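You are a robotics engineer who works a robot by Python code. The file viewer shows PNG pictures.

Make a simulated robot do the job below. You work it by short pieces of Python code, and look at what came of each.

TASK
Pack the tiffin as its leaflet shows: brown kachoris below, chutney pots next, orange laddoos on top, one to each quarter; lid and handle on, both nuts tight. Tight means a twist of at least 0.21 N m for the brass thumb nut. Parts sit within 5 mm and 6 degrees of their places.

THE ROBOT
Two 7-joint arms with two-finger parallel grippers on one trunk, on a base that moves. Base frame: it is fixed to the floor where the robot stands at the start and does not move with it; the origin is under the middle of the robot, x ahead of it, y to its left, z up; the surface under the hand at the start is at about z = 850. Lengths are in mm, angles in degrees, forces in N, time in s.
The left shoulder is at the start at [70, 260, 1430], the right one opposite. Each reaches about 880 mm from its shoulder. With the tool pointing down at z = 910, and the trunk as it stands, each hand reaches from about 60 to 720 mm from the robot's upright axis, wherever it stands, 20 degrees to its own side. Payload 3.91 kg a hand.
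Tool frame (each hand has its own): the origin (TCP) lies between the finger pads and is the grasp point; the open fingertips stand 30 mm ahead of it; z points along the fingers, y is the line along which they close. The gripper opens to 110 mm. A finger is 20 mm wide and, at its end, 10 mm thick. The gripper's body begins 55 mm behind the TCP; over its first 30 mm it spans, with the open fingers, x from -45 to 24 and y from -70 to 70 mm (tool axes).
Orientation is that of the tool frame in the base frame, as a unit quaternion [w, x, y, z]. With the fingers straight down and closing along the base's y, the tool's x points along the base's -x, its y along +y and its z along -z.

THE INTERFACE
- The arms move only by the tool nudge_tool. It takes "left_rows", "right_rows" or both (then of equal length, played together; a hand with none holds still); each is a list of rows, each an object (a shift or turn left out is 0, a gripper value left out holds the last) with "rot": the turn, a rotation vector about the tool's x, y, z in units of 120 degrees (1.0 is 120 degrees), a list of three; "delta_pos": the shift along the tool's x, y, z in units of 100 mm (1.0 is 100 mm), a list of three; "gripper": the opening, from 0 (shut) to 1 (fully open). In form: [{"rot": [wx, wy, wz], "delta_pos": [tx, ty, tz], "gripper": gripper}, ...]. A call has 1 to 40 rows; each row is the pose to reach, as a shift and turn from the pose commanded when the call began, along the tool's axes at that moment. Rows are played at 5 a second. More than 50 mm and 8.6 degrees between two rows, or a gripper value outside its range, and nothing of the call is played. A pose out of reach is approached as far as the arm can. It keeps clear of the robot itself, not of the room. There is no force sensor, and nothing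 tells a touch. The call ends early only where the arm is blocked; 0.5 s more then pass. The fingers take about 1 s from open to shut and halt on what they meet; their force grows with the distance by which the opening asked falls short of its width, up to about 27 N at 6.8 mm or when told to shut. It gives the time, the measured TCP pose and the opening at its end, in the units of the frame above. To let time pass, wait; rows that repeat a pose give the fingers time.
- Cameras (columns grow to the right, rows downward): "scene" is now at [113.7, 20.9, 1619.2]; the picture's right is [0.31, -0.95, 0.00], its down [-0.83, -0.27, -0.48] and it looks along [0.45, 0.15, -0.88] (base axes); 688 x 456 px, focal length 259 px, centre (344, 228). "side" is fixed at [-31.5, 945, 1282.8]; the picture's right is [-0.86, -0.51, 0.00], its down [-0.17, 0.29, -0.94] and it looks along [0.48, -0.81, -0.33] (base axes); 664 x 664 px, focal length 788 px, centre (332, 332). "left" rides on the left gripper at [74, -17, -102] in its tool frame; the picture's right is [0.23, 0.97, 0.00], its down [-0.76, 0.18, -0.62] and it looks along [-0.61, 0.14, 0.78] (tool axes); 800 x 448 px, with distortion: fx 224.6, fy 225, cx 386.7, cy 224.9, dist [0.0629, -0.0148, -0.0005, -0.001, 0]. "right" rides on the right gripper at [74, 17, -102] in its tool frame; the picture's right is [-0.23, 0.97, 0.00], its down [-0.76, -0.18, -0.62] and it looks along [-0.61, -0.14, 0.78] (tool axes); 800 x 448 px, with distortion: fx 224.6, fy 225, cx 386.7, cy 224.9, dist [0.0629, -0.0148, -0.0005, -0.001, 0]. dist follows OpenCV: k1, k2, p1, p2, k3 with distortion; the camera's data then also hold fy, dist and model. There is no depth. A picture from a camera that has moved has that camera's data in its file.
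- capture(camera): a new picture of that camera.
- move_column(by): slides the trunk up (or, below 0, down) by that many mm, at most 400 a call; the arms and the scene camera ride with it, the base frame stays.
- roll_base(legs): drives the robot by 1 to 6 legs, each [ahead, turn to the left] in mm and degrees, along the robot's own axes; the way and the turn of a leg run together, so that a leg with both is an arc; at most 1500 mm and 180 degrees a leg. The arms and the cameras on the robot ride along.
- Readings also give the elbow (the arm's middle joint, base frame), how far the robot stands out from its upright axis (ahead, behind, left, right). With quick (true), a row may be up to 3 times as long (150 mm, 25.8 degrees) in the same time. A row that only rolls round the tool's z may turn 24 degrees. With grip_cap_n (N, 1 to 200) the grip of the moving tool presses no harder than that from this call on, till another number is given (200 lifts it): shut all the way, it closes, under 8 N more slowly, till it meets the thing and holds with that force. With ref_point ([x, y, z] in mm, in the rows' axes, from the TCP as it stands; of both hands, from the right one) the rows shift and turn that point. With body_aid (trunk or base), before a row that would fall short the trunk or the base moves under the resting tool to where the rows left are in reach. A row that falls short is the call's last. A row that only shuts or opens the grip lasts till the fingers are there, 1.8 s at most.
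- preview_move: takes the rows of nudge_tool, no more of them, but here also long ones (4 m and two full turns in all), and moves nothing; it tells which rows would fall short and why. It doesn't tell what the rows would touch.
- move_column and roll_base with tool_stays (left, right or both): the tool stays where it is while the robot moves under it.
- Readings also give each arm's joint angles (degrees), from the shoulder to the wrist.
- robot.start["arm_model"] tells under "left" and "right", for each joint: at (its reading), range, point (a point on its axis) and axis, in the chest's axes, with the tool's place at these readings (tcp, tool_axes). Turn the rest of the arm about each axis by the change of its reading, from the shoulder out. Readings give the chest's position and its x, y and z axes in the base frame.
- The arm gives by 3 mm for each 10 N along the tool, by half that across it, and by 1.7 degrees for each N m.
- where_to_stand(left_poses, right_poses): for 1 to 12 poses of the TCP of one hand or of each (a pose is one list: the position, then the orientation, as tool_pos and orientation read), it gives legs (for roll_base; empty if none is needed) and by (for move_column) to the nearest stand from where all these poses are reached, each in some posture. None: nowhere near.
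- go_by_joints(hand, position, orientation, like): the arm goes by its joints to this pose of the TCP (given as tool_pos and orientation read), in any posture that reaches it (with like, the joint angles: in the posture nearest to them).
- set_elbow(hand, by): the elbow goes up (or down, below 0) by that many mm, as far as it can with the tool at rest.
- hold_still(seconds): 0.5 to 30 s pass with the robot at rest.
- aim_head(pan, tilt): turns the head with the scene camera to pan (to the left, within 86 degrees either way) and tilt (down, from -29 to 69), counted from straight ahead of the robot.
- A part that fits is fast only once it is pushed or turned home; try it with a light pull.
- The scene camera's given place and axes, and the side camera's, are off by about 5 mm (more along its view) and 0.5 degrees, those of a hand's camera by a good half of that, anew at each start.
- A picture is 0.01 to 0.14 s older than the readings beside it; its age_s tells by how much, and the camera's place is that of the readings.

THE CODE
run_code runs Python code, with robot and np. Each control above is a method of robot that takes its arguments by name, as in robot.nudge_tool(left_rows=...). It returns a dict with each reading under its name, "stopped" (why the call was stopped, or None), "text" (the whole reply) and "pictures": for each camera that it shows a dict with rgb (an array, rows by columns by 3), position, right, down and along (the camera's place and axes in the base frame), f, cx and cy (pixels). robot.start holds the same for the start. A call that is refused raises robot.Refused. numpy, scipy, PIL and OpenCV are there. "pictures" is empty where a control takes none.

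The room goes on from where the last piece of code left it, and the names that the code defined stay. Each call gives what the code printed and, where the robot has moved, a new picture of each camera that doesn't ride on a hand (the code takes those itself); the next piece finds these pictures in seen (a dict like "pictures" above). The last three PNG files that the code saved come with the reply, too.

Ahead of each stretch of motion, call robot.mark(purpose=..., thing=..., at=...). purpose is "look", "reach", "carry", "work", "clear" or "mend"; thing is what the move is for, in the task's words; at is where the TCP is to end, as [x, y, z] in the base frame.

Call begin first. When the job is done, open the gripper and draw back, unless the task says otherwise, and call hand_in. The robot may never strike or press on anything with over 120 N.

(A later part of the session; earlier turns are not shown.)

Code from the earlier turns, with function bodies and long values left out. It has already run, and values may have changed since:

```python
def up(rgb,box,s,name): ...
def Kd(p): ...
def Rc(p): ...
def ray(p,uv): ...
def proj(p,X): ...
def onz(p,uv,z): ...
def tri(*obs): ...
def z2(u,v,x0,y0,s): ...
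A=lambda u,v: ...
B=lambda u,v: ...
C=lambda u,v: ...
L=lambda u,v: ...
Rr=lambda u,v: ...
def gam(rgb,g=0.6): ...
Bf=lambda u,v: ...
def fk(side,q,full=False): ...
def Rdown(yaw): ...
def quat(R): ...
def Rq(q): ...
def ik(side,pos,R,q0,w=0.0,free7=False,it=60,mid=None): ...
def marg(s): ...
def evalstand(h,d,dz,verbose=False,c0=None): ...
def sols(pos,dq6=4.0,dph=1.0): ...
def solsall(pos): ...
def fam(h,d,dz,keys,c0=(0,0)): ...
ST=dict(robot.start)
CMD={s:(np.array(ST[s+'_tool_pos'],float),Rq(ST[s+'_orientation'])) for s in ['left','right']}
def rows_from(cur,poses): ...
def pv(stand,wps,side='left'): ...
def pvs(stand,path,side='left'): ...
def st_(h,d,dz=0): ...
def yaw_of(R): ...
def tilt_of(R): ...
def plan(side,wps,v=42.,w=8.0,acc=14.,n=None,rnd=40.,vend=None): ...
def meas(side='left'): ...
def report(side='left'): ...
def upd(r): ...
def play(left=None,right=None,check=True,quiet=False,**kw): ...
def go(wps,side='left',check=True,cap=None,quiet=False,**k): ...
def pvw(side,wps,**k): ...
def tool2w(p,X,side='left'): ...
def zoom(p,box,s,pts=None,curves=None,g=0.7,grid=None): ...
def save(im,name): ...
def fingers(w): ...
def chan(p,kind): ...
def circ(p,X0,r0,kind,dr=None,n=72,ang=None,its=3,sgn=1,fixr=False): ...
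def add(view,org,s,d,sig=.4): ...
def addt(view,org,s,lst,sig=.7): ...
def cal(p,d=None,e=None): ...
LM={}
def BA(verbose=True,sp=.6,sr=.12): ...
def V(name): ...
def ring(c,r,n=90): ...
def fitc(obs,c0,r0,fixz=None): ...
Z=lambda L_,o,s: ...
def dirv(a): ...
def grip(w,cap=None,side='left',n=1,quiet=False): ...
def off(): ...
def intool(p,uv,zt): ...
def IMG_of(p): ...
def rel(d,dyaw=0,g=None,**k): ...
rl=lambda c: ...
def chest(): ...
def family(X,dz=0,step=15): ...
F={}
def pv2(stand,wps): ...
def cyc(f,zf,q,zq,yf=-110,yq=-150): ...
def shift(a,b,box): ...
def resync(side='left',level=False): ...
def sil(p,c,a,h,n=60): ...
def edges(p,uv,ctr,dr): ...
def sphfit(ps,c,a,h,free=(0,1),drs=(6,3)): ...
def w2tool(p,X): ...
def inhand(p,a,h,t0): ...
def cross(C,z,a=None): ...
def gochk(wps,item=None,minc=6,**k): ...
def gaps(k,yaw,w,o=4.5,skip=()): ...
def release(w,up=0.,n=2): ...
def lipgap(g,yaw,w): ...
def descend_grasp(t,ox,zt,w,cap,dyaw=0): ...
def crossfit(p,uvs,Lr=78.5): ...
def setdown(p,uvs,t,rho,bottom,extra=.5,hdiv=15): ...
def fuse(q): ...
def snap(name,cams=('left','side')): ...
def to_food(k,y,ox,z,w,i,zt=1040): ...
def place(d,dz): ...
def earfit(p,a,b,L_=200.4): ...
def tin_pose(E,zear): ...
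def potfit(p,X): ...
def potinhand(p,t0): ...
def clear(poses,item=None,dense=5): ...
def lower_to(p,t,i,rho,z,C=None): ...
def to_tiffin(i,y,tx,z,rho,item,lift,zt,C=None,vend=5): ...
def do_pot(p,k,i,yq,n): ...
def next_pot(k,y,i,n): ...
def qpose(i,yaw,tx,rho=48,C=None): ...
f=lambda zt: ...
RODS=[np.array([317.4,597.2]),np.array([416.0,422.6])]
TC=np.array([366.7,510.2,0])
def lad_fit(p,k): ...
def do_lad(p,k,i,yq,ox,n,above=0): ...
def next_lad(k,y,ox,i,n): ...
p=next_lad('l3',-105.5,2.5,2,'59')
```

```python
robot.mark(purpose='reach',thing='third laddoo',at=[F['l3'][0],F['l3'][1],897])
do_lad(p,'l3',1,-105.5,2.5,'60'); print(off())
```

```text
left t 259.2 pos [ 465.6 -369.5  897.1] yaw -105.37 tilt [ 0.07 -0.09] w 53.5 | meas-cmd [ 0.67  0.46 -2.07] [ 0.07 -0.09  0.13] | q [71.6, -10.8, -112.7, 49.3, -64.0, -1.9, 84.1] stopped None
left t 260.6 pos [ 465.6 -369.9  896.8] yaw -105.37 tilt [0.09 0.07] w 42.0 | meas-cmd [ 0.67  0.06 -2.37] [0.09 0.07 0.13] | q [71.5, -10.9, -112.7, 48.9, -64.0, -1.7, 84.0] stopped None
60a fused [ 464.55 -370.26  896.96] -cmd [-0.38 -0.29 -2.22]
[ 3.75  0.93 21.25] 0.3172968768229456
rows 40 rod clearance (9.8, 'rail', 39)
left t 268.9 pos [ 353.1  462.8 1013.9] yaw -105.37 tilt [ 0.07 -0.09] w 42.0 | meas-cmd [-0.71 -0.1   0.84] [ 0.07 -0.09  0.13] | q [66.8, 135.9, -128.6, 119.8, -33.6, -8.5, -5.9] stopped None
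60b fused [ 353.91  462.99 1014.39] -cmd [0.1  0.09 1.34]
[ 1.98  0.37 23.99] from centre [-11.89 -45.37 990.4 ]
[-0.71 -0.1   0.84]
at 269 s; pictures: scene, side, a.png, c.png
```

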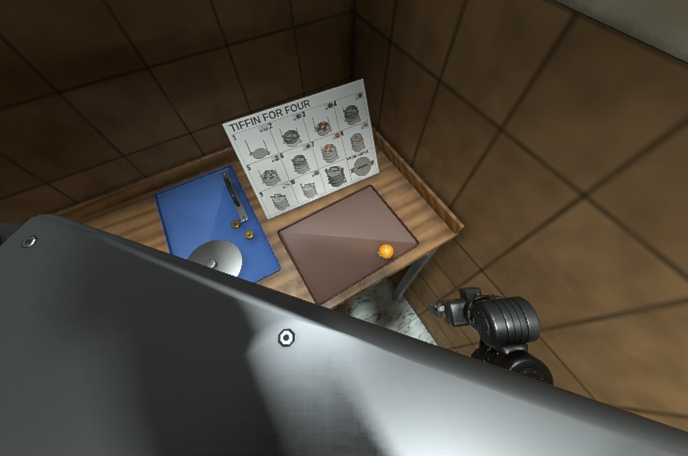

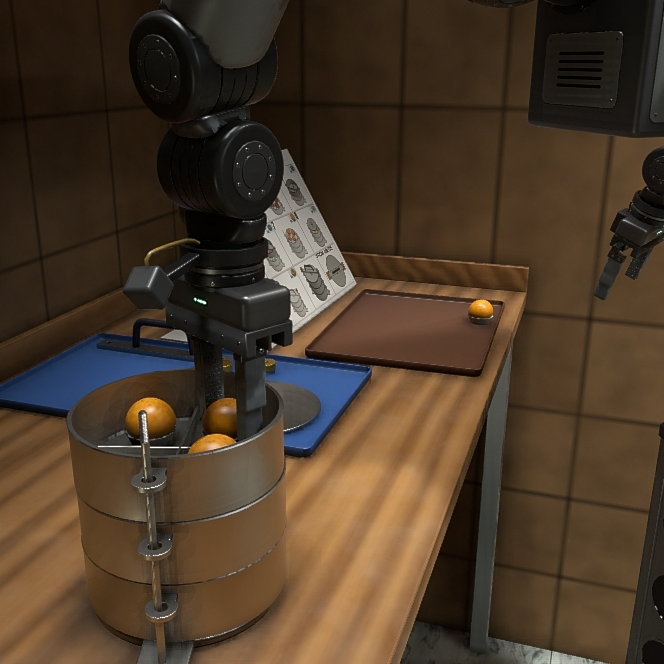

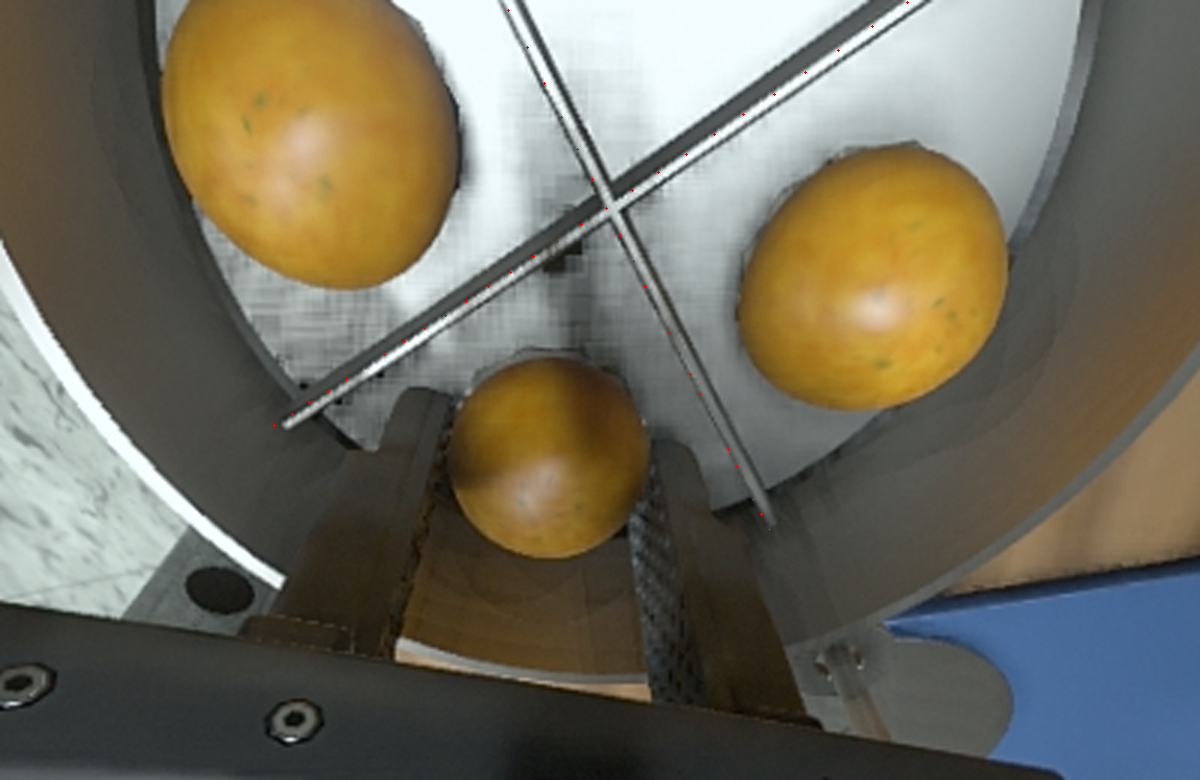

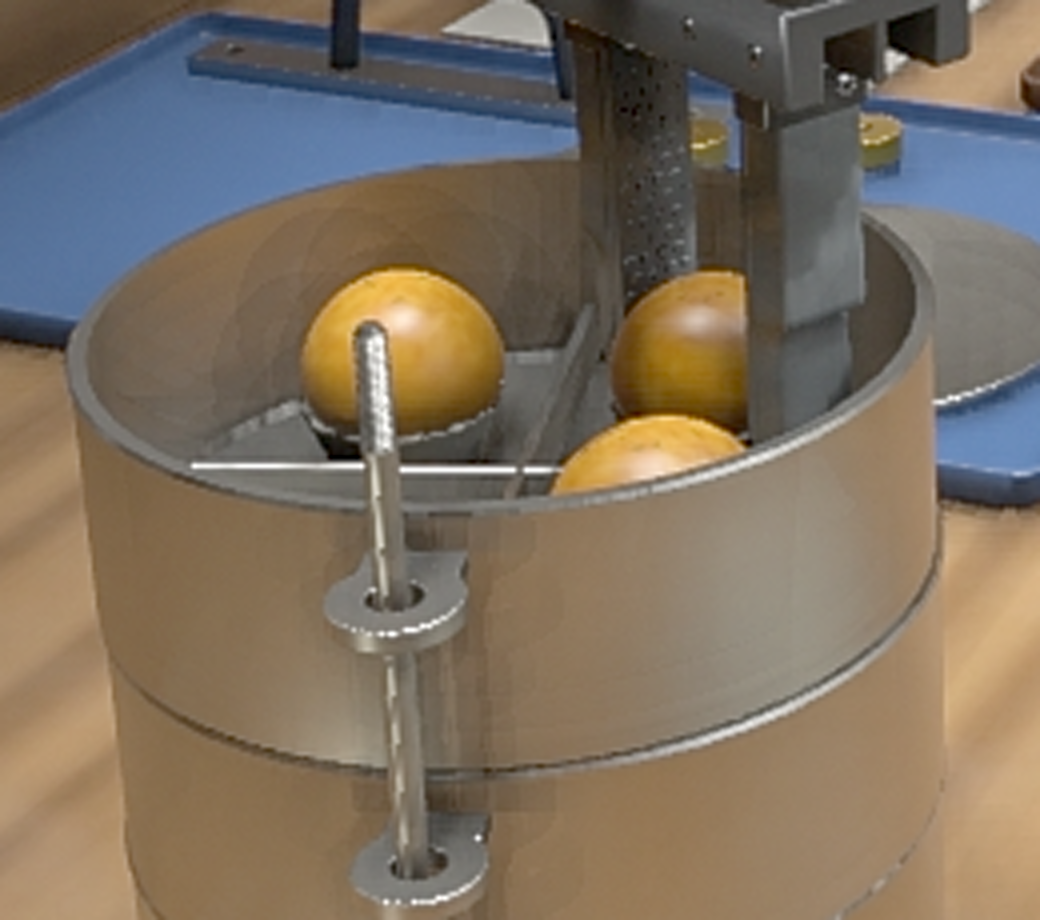

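```python
p=next_lad('l4',-105.5,-2.5,1,'61')
```

```text
61q fused [ 353.91  462.99 1014.39] -cmd [0.1  0.09 1.34]
left t 269.5 pos [ 353.2  463.1 1013.6] yaw -105.37 tilt [0. 0.] w 48.9 | meas-cmd [-0.61  0.2   0.54] [0.   0.   0.13] | q [66.9, 135.8, -128.7, 119.7, -33.6, -8.5, -6.0] stopped None
61r fused [ 353.97  463.26 1014.17] -cmd [0.17 0.36 1.11]
held [ 1.84  0.37 24.14] settled [ 1.93  0.38 23.6 ]
Traceback (most recent call last):
  File "code96", line 1, in <module>
    p=next_lad('l4',-105.5,-2.5,1,'61')
  File "code90", line 8, in next_lad
    robot.mark(purpose='reach',thing='next laddoo',at=[F[k][0],F[k][1],897]); print('gap',gaps(k,y,54,ox,DONE))
                                                                                          ~~~~^^^^^^^^^^^^^^^^
  File "code55", line 22, in gaps
    return min(out)
ValueError: min() iterable argument is empty
at 270 s; pictures: scene, side
```

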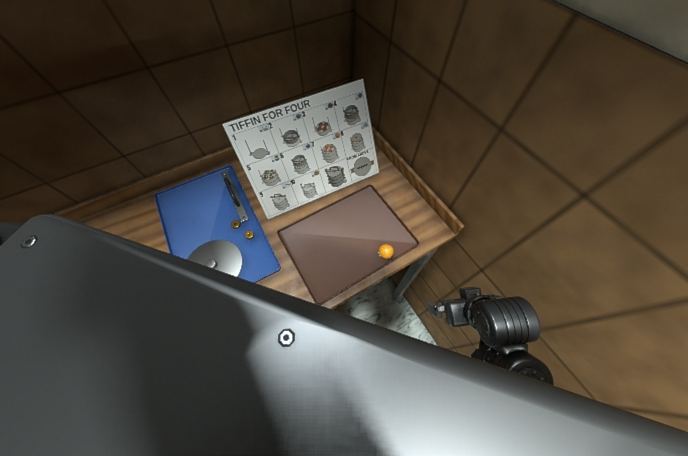

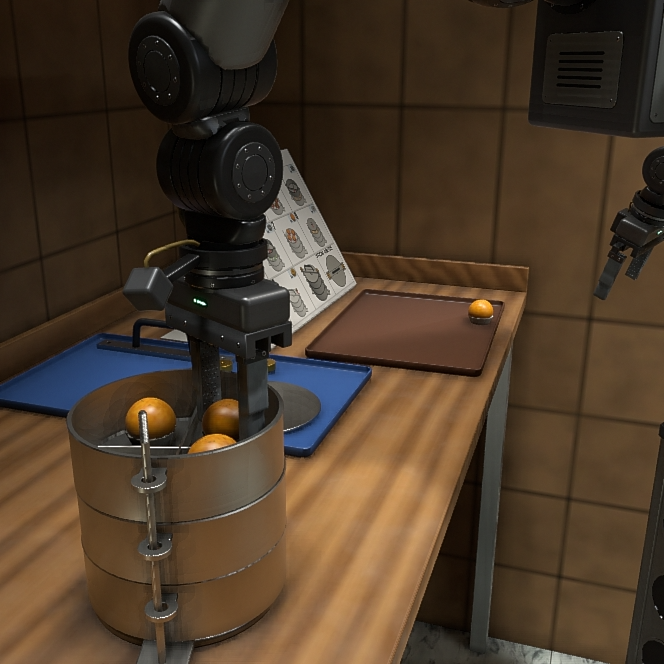

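```python
k='l4'; robot.mark(purpose='reach',thing='last laddoo',at=[F[k][0],F[k][1],897])
to_food(k,-105.5,-2.5,935,53,1,zt=1075)
snap('61'); p=V('61_left'); E=lad_fit(p,k)
save(zoom(p,(250,70,550,270),4,E,g=.7),'b.png'); save(zoom(V('61_side'),(50,330,310,560),3,g=.6),'c.png')
```

```text
rows 30 rod clearance (10.7, 'rail', 0)
left t 275.9 pos [ 408.9 -300.   933.8] yaw -105.37 tilt [ 0.16 -0.02] w 53.1 | meas-cmd [-0.3  -1.85 -1.2 ] [ 0.16 -0.02  0.13] | q [76.4, -1.2, -112.3, 85.0, -67.1, -11.6, 107.4] stopped None
61 fused [ 409.43 -299.75  933.  ] -cmd [ 0.23 -1.6  -2.  ]
l4 [ 408.58 -303.6   874.3    20.9    18.  ] 0.30248357963700023 [-4.08  0.19 58.69]
at 276 s; pictures: scene, side, b.png, c.png
```

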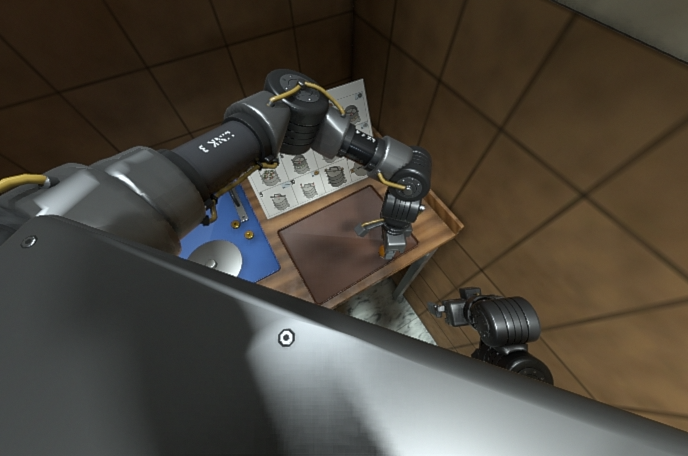

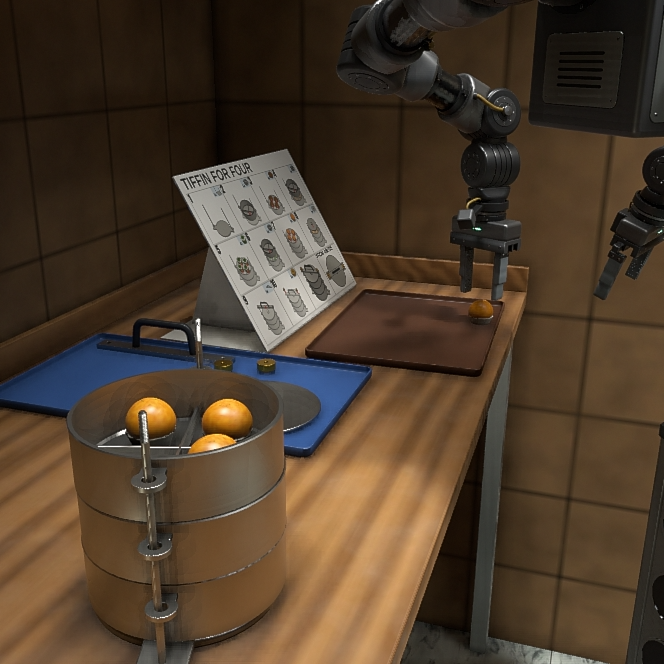

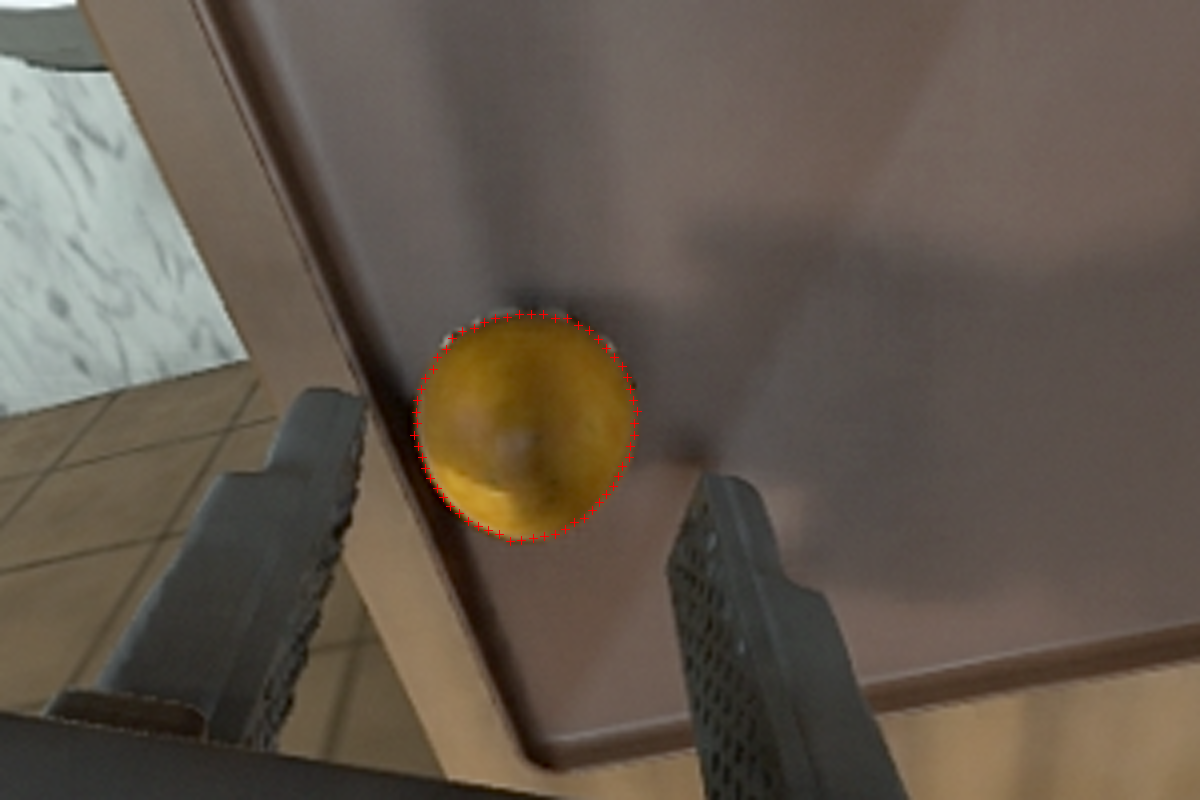

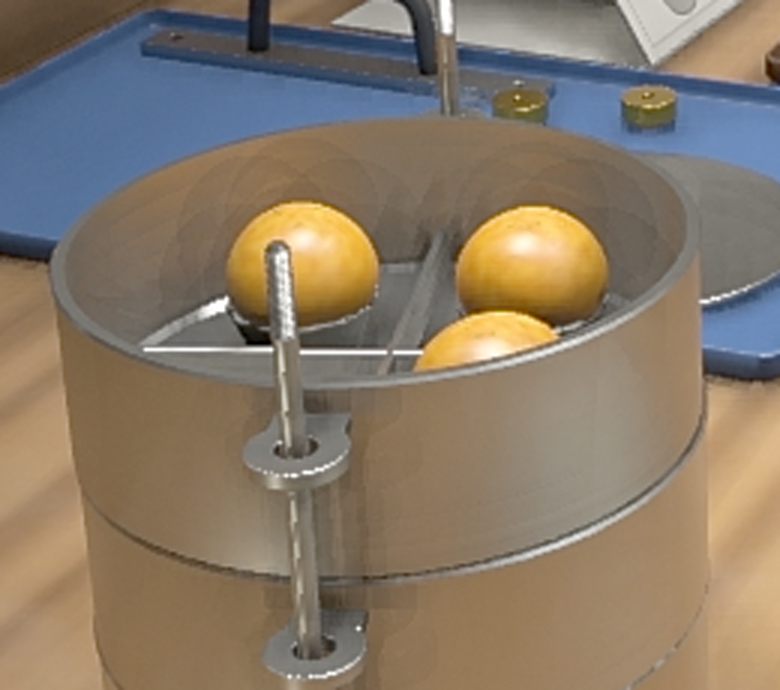

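```python
robot.mark(purpose='reach',thing='last laddoo',at=[F['l4'][0],F['l4'][1],897])
do_lad(p,'l4',3,-105.5,-2.5,'62'); print(off())
```

```text
left t 277.5 pos [ 410.9 -300.9  897.5] yaw -105.37 tilt [ 0.16 -0.02] w 53.1 | meas-cmd [ 1.94 -1.18 -1.31] [ 0.16 -0.02  0.13] | q [72.6, -2.2, -114.3, 79.4, -63.9, -12.8, 103.2] stopped None
left t 278.4 pos [ 410.5 -301.   897.3] yaw -105.37 tilt [ 0.16 -0.02] w 42.4 | meas-cmd [ 1.54 -1.28 -1.51] [ 0.16 -0.02  0.13] | q [72.5, -2.3, -114.2, 79.3, -64.0, -12.9, 103.2] stopped None
62a fused [ 409.96 -300.49  896.91] -cmd [ 1.01 -0.77 -1.9 ]
[-3.   -0.6  22.07] 0.2847888115600554
rows 38 rod clearance (10.0, 'rail', 37)
left t 286.5 pos [ 379.1  558.1 1014.9] yaw -105.37 tilt [ 0.16 -0.02] w 42.4 | meas-cmd [-1.4  -1.04  1.89] [ 0.16 -0.02  0.13] | q [80.3, 138.8, -121.1, 97.5, -51.9, 2.5, -21.5] stopped None
62b fused [ 379.66  557.83 1014.73] -cmd [-0.83 -1.31  1.72]
[-1.16 -0.34 18.79] from centre [ 12.33  46.66 995.93]
[-1.4  -1.04  1.89]
at 287 s; pictures: scene, side, a.png, c.png
```

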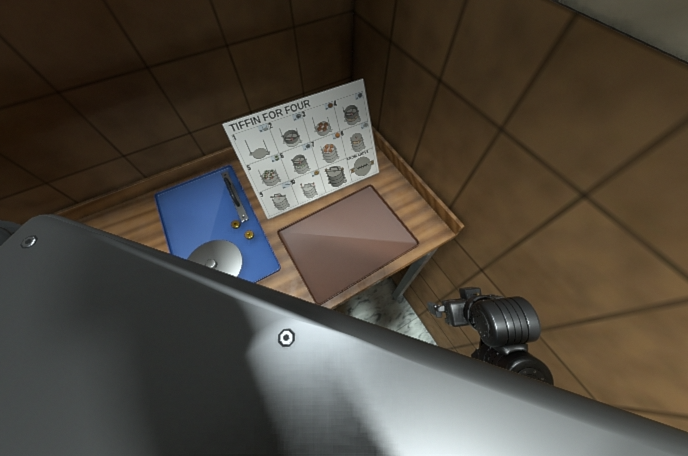

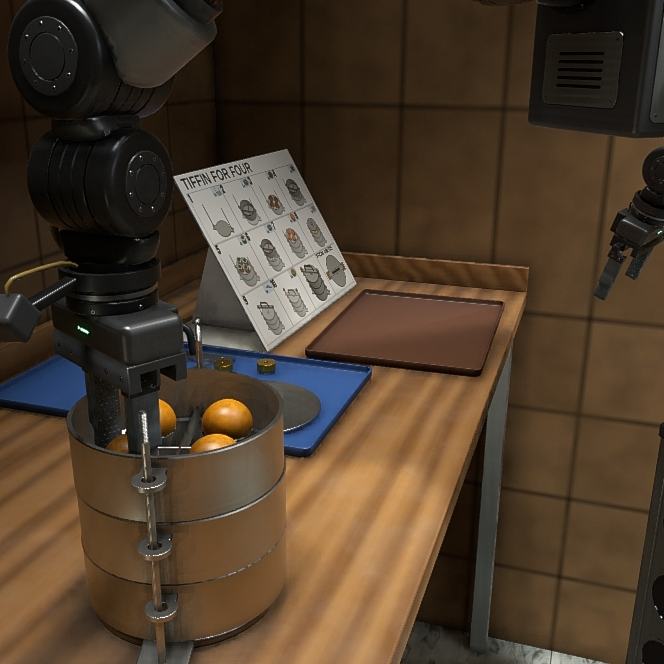

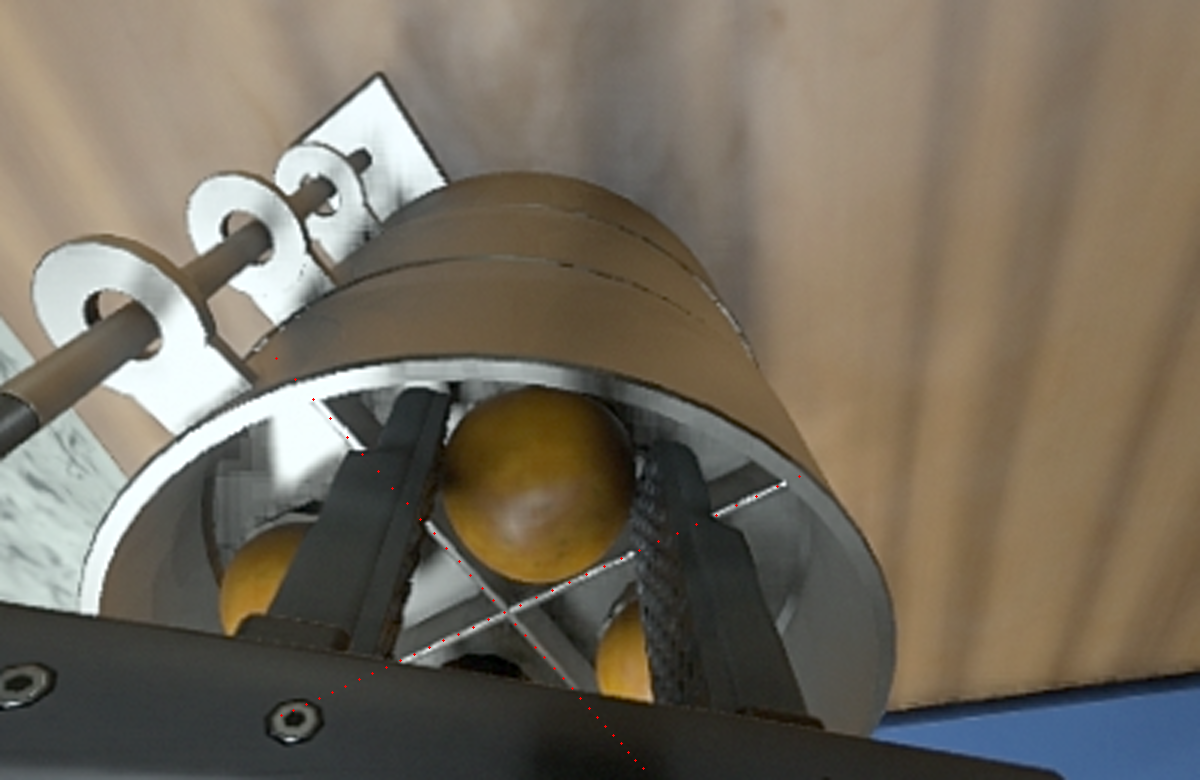

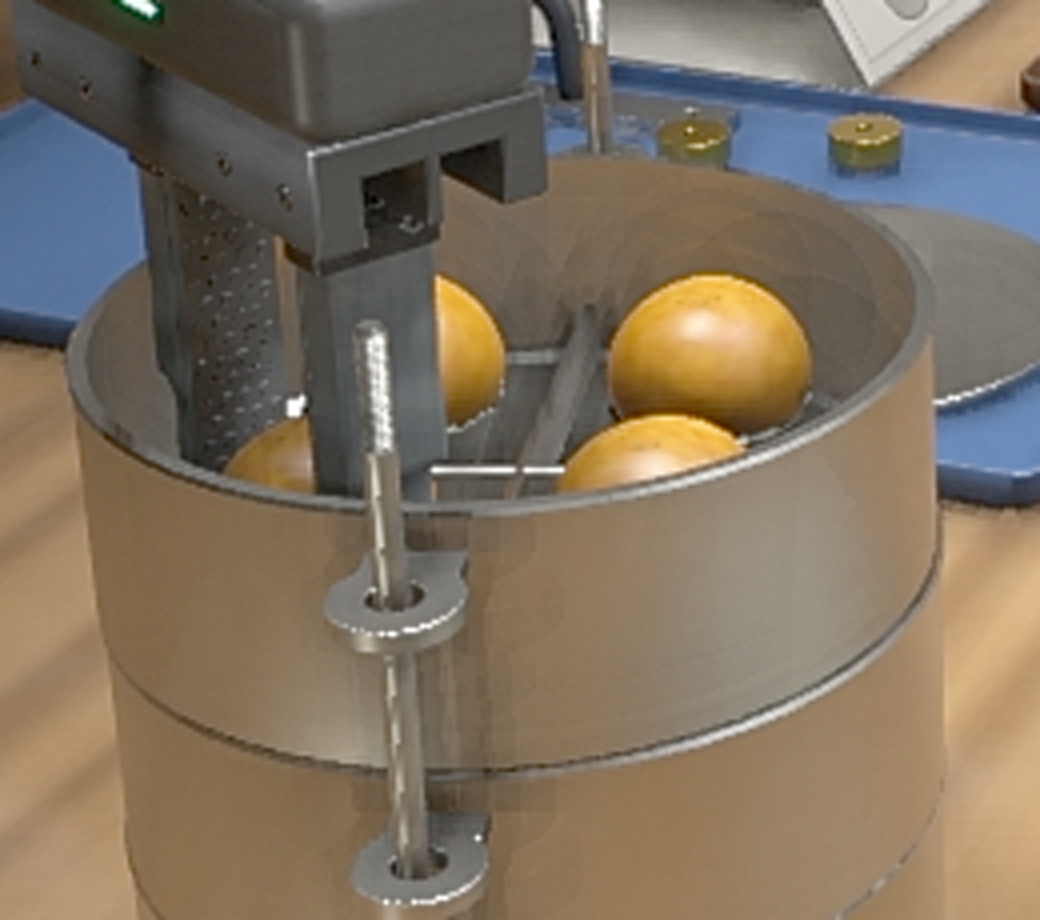

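```python
c=CMD['left'][0].copy(); y=-105.5; K=LM['knob'].copy()
W=[(c[0],c[1],1075,y),(520,535,1075,y,49),(570,330,1030,y),(K[0],K[1],975,y),(K[0],K[1],930,y,46)]
robot.mark(purpose='clear',thing='last laddoo',at=[c[0],c[1],1075]); release(49)
snap('62r'); q=V('62r_left'); save(zoom(q,(200,40,600,300),3,None,[proj(q,cross(TC,983))],g=.7),'a.png')
robot.mark(purpose='reach',thing='lid',at=[K[0],K[1],892])
gochk(W,rnd=[40,110,100,35],v=45,acc=11,vend=8,minc=5)
snap('63'); p=V('63_left'); save(zoom(p,(150,0,650,320),3,proj(p,K),g=.7,grid=20),'b.png'); save(zoom(V('63_side'),(50,330,350,560),4,g=.6),'c.png')
```

```text
left t 287.3 pos [ 379.3  558.4 1014.6] yaw -105.37 tilt [0.09 0.07] w 48.5 | meas-cmd [-1.2  -0.74  1.59] [0.09 0.07 0.13] | q [80.4, 138.7, -121.2, 97.4, -51.9, 2.5, -21.5] stopped None
62r fused [ 379.82  558.09 1014.46] -cmd [-0.68 -1.05  1.45]
rows 18 rod clearance (10.8, 'rail', 0)
left t 291.6 pos [528.2 188.4 929.9] yaw -105.27 tilt [0.02 0.16] w 46.6 | meas-cmd [-0.49 -0.91 -0.1 ] [0.02 0.16 0.23] | q [64.0, 80.2, -114.3, 120.6, -46.3, -26.8, 51.5] stopped None
63 fused [527.93 188.55 929.84] -cmd [-0.76 -0.77 -0.16]
at 292 s; pictures: scene, side, a.png, b.png, c.png
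```

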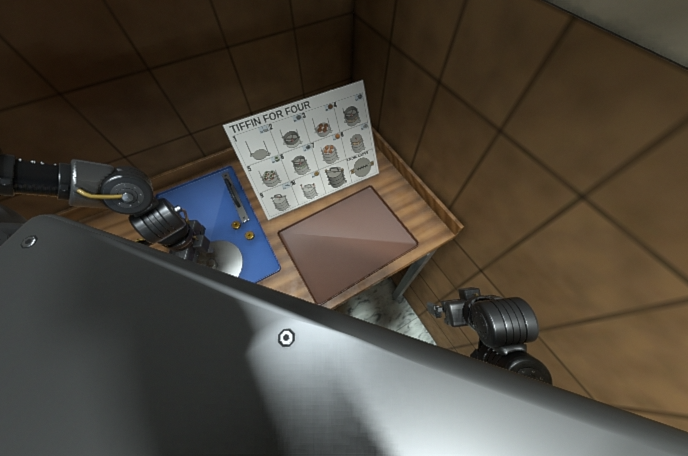

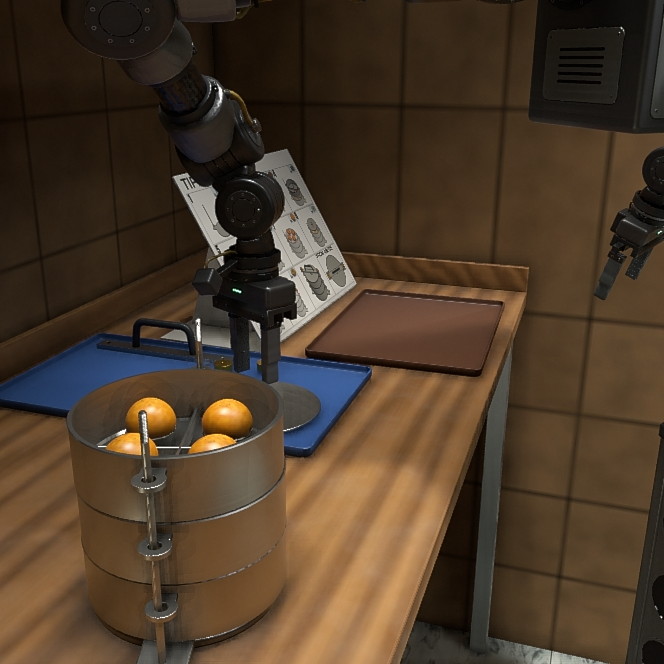

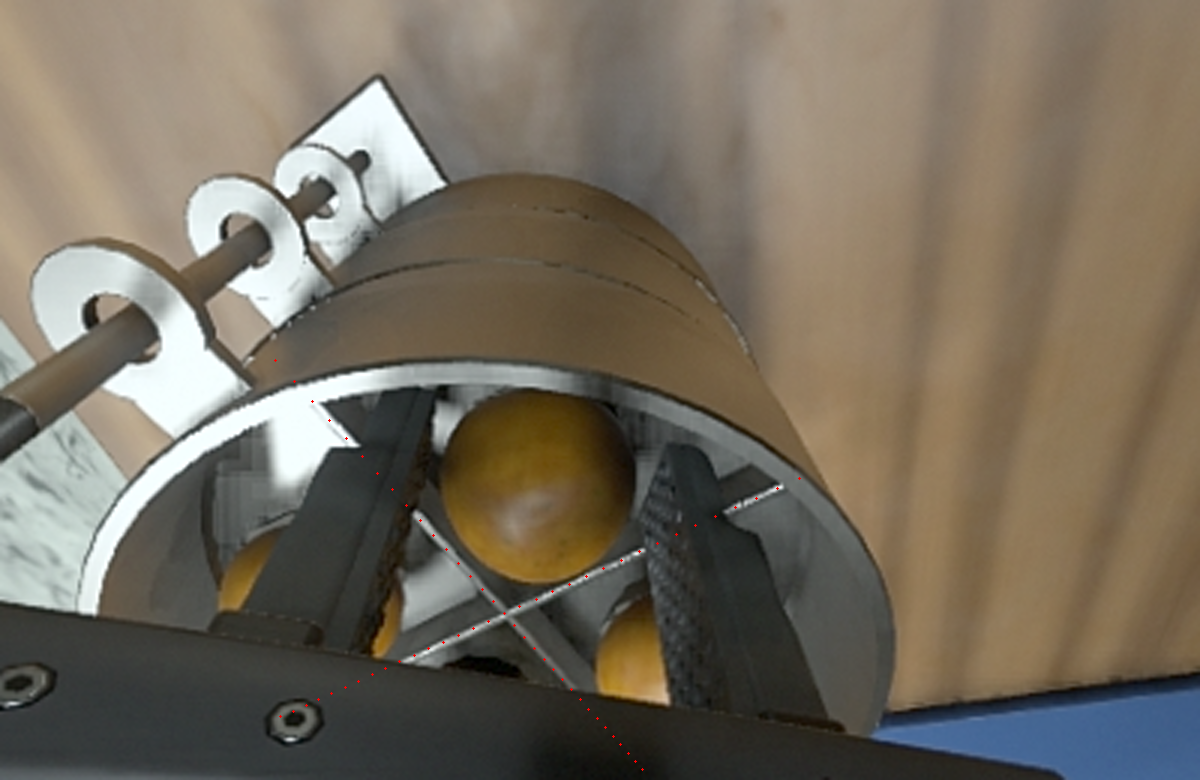

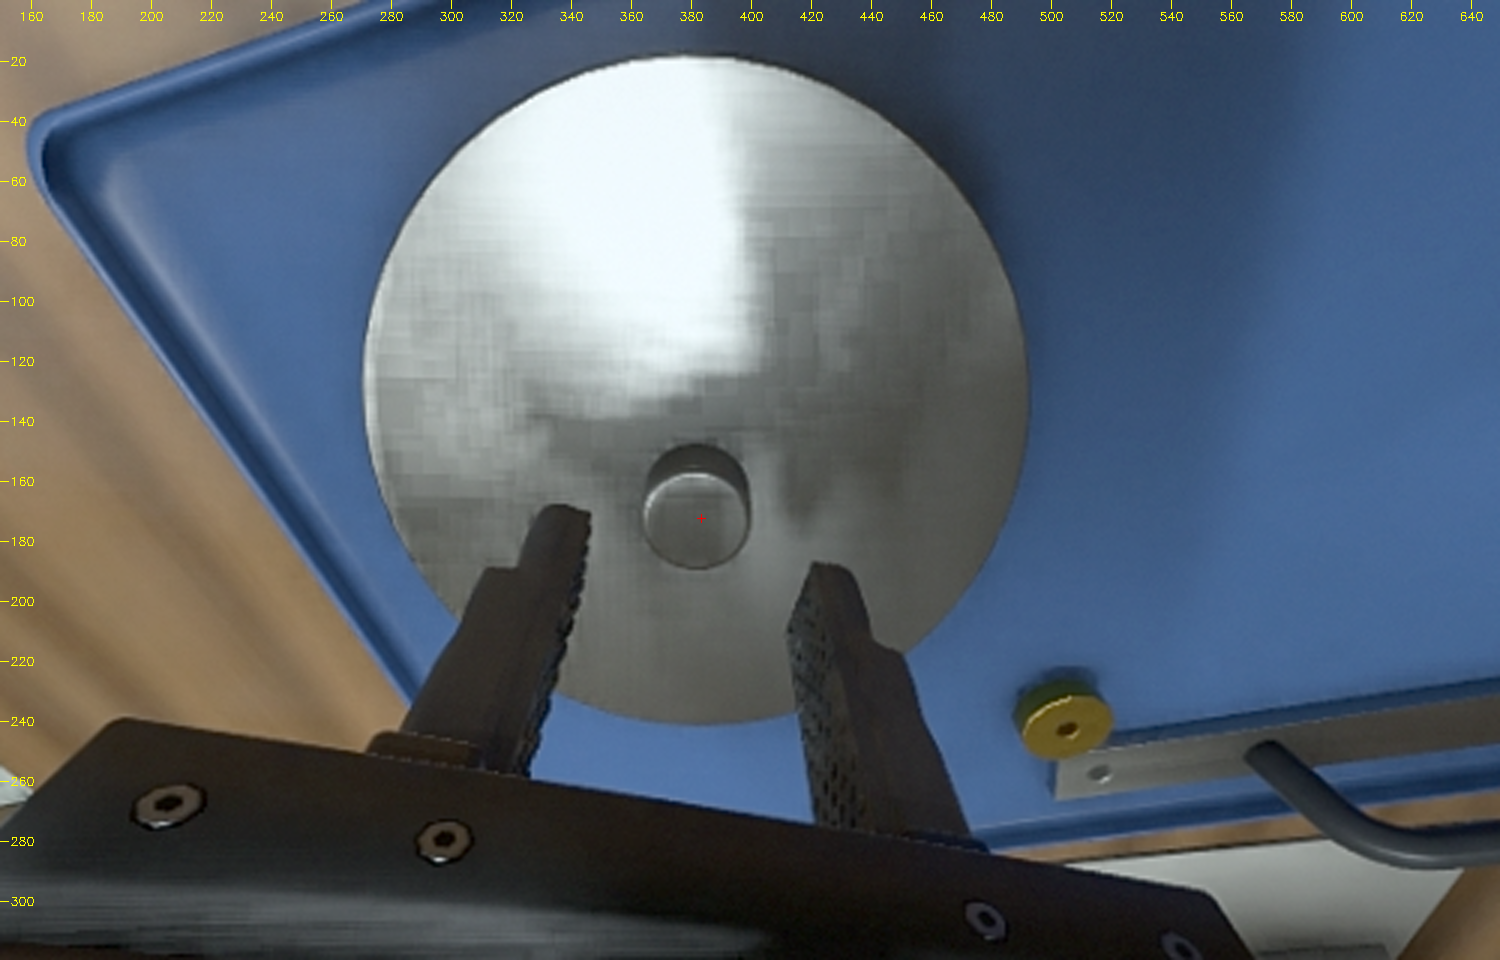

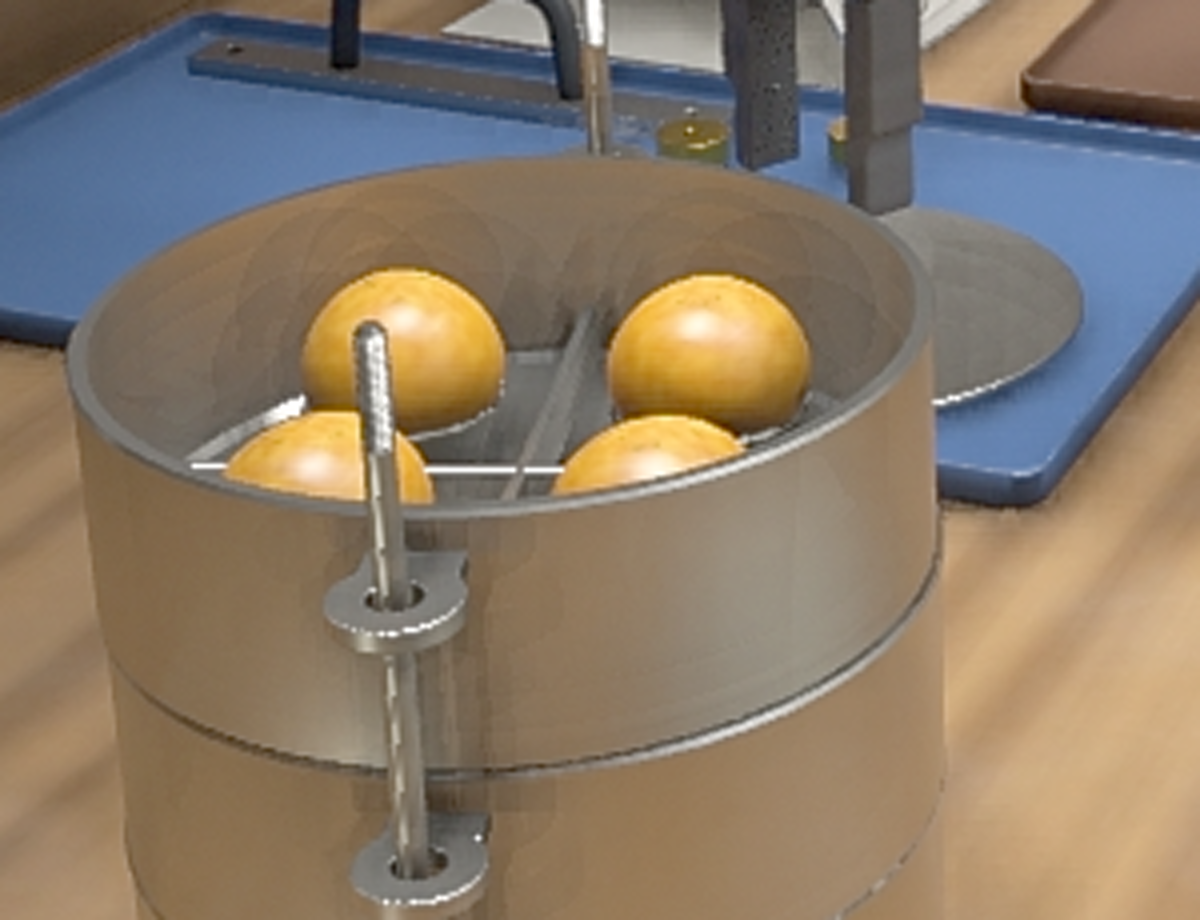

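```python
for z in (857,859,861,863):
    X,r,c_,E,e=circ(p,[K[0],K[1],z],84,'blue',dr=5,sgn=0); print(z,X,r,e,len(E))
for z in (871,873.5,876):
    Xk,rk,c_,Ek,e=circ(p,[K[0],K[1],z],13,'lum',dr=2,sgn=0); print('knob',z,Xk,rk,e)
save(zoom(p,(350,135,415,200),14,None,None,g=.7,grid=5),'a.png')
s=V('63_side'); X,r,c_,E,e=circ(p,[K[0],K[1],859],84,'blue',dr=5,sgn=0)
save(zoom(s,(260,360,340,450),10,None,[proj(s,ring(X,r))],g=.6,grid=10),'b.png')
print(LM)
```

```text
857 [527.48 189.04 857.  ] 83.6632956201458 0.08367590667494085 62
859 [527.55 189.89 859.  ] 82.6849426767171 0.07440549988344003 62
861 [527.62 190.73 861.  ] 81.71604856475375 0.08103012953422706 62
863 [527.7  191.58 863.  ] 80.74331048133439 0.08290489452762984 62
knob 871 [527.23 186.77 871.  ] 13.240328843116158 0.15398597829438643
knob 873.5 [527.37 187.96 873.5 ] 13.029258851843643 0.15132138107037107
knob 876 [527.45 189.16 876.  ] 12.821655925173905 0.15312622146665333
{'e1': array([654.3 , 216.43, 899.23]), 'e2': array([654.5 , 216.06, 952.93]), 'e3': array([ 654.74,  216.13, 1005.46]), 'e3f': array([ 845.78,  258.96, 1009.38]), 'hc1': array([656.13,  68.37, 857.65]), 'hc2': array([651.85,  91.19, 858.24]), 'hh': array([666.68,  82.51, 859.88]), 'knob': array([528.69, 189.31, 873.43]), 'nut1': array([645.58, 109.42, 865.2 ]), 'nut2': array([595.01,  73.91, 865.4 ]), 'p1': array([ 569.27, -152.11,  887.71]), 'p2': array([ 586.54, -220.9 ,  887.38]), 'p3': array([ 604.93, -308.14,  887.28]), 'p4': array([ 394.72, -207.29,  887.7 ]), 'rLb': array([318.  , 596.68, 853.03]), 'rLt': array([ 317.59,  596.02, 1060.25]), 'rRb': array([416.72, 422.9 , 854.51]), 'rRt': array([ 416.67,  421.47, 1059.25]), 'x3': array([752.39, 236.79, 977.67]), 'd3c': array([768.44, 161.25, 979.58]), 's1': array([440.8 , 420.66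, 853.16]), 's2': array([407.44, 401.05, 853.24]), 'eAL': array([317.27, 597.  , 902.13]), 'xA': array([365.52, 506.98, 872.83])}
at 292 s; pictures: a.png, b.png
```

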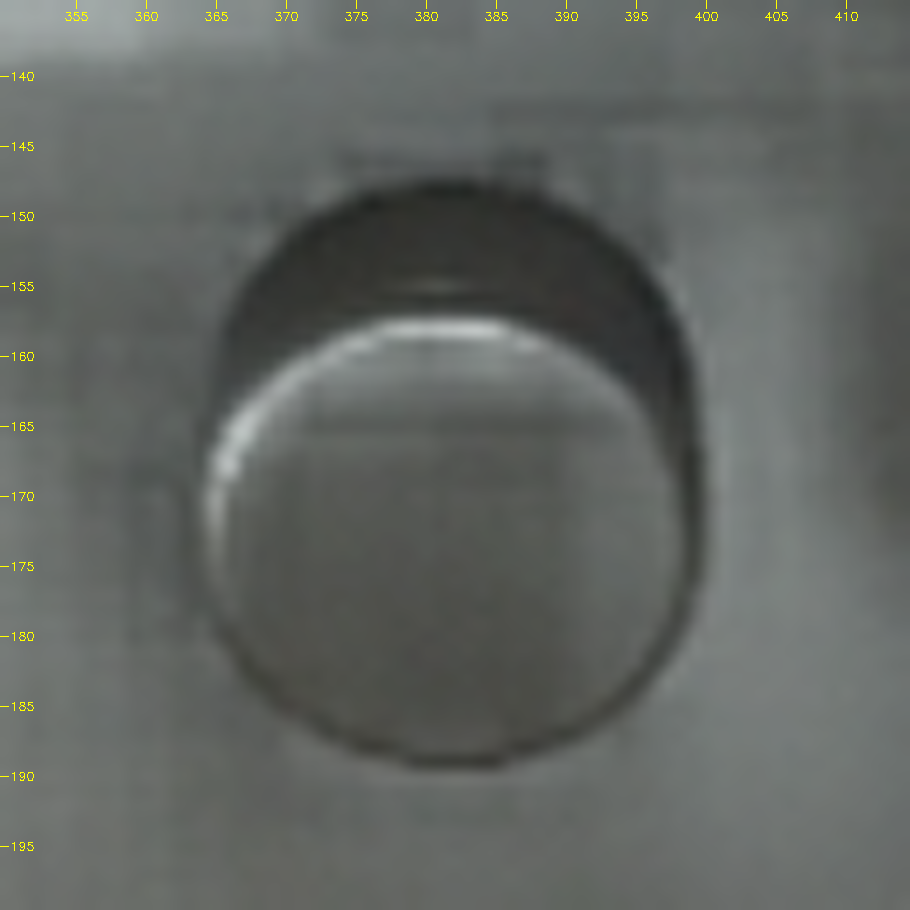

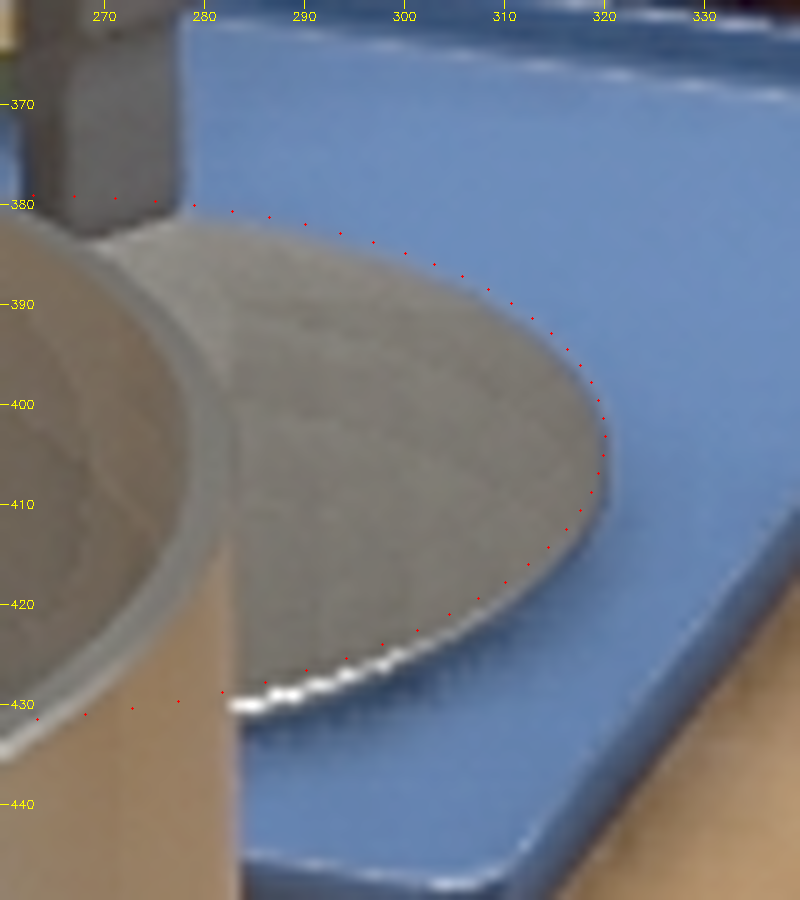

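```python
base=[(381.5,147.3),(375,148.3),(369.8,151.3),(366.3,156),(388,148.3),(393.3,151.3),(397,155.8)]
top=[(381.5,189.8),(375,188.7),(369.3,185.2),(365.3,179.3),(388,188.7),(394,185.2),(398.3,179.5)]
for z in (857,858,859,860,862):
    C_,r_,_,_,_=circ(p,[K[0],K[1],858],83,'blue',dr=4,sgn=0)
    print(z,np.round([np.linalg.norm(onz(p,u,z)[:2]-C_[:2]) for u in base],2))
for z in (871,872,873,874,875,876):
    print(z,np.round([np.linalg.norm(onz(p,u,z)[:2]-C_[:2]) for u in top],2))
# tin 3 rim
for n in ('58b','60b','62b','62r'):
    q=V(n+'_left'); y=yaw_of(Rq(q['st']['left_orientation']))
    save(zoom(q,(0,0,800,448),2,None,[proj(q,ring([*TC[:2],1017],83.5)),proj(q,ring([*TC[:2],1017],80))],g=.7),{'58b':'a.png','60b':'b.png'}.get(n,'c.png'))
print(TC,RODS)
```

```text
857 [12.59 12.93 13.33 13.57 12.73 12.96 13.18]
858 [12.94 13.24 13.54 13.66 13.06 13.22 13.32]
859 [13.29 13.54 13.76 13.75 13.39 13.48 13.48]
860 [13.63 13.85 13.98 13.86 13.72 13.75 13.64]
862 [14.33 14.47 14.45 14.11 14.39 14.29 14.  ]
871 [15.97 15.99 15.52 14.49 15.7  15.17 14.45]
872 [15.4  15.45 15.05 14.16 15.17 14.73 14.17]
873 [14.84 14.91 14.59 13.84 14.64 14.3  13.9 ]
874 [14.28 14.37 14.13 13.54 14.12 13.88 13.64]
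875 [13.72 13.83 13.68 13.24 13.6  13.47 13.4 ]
876 [13.16 13.3  13.24 12.96 13.08 13.07 13.17]
[366.7 510.2   0. ] [array([317.4, 597.2]), array([416. , 422.6])]
at 292 s; pictures: a.png, b.png, c.png
```

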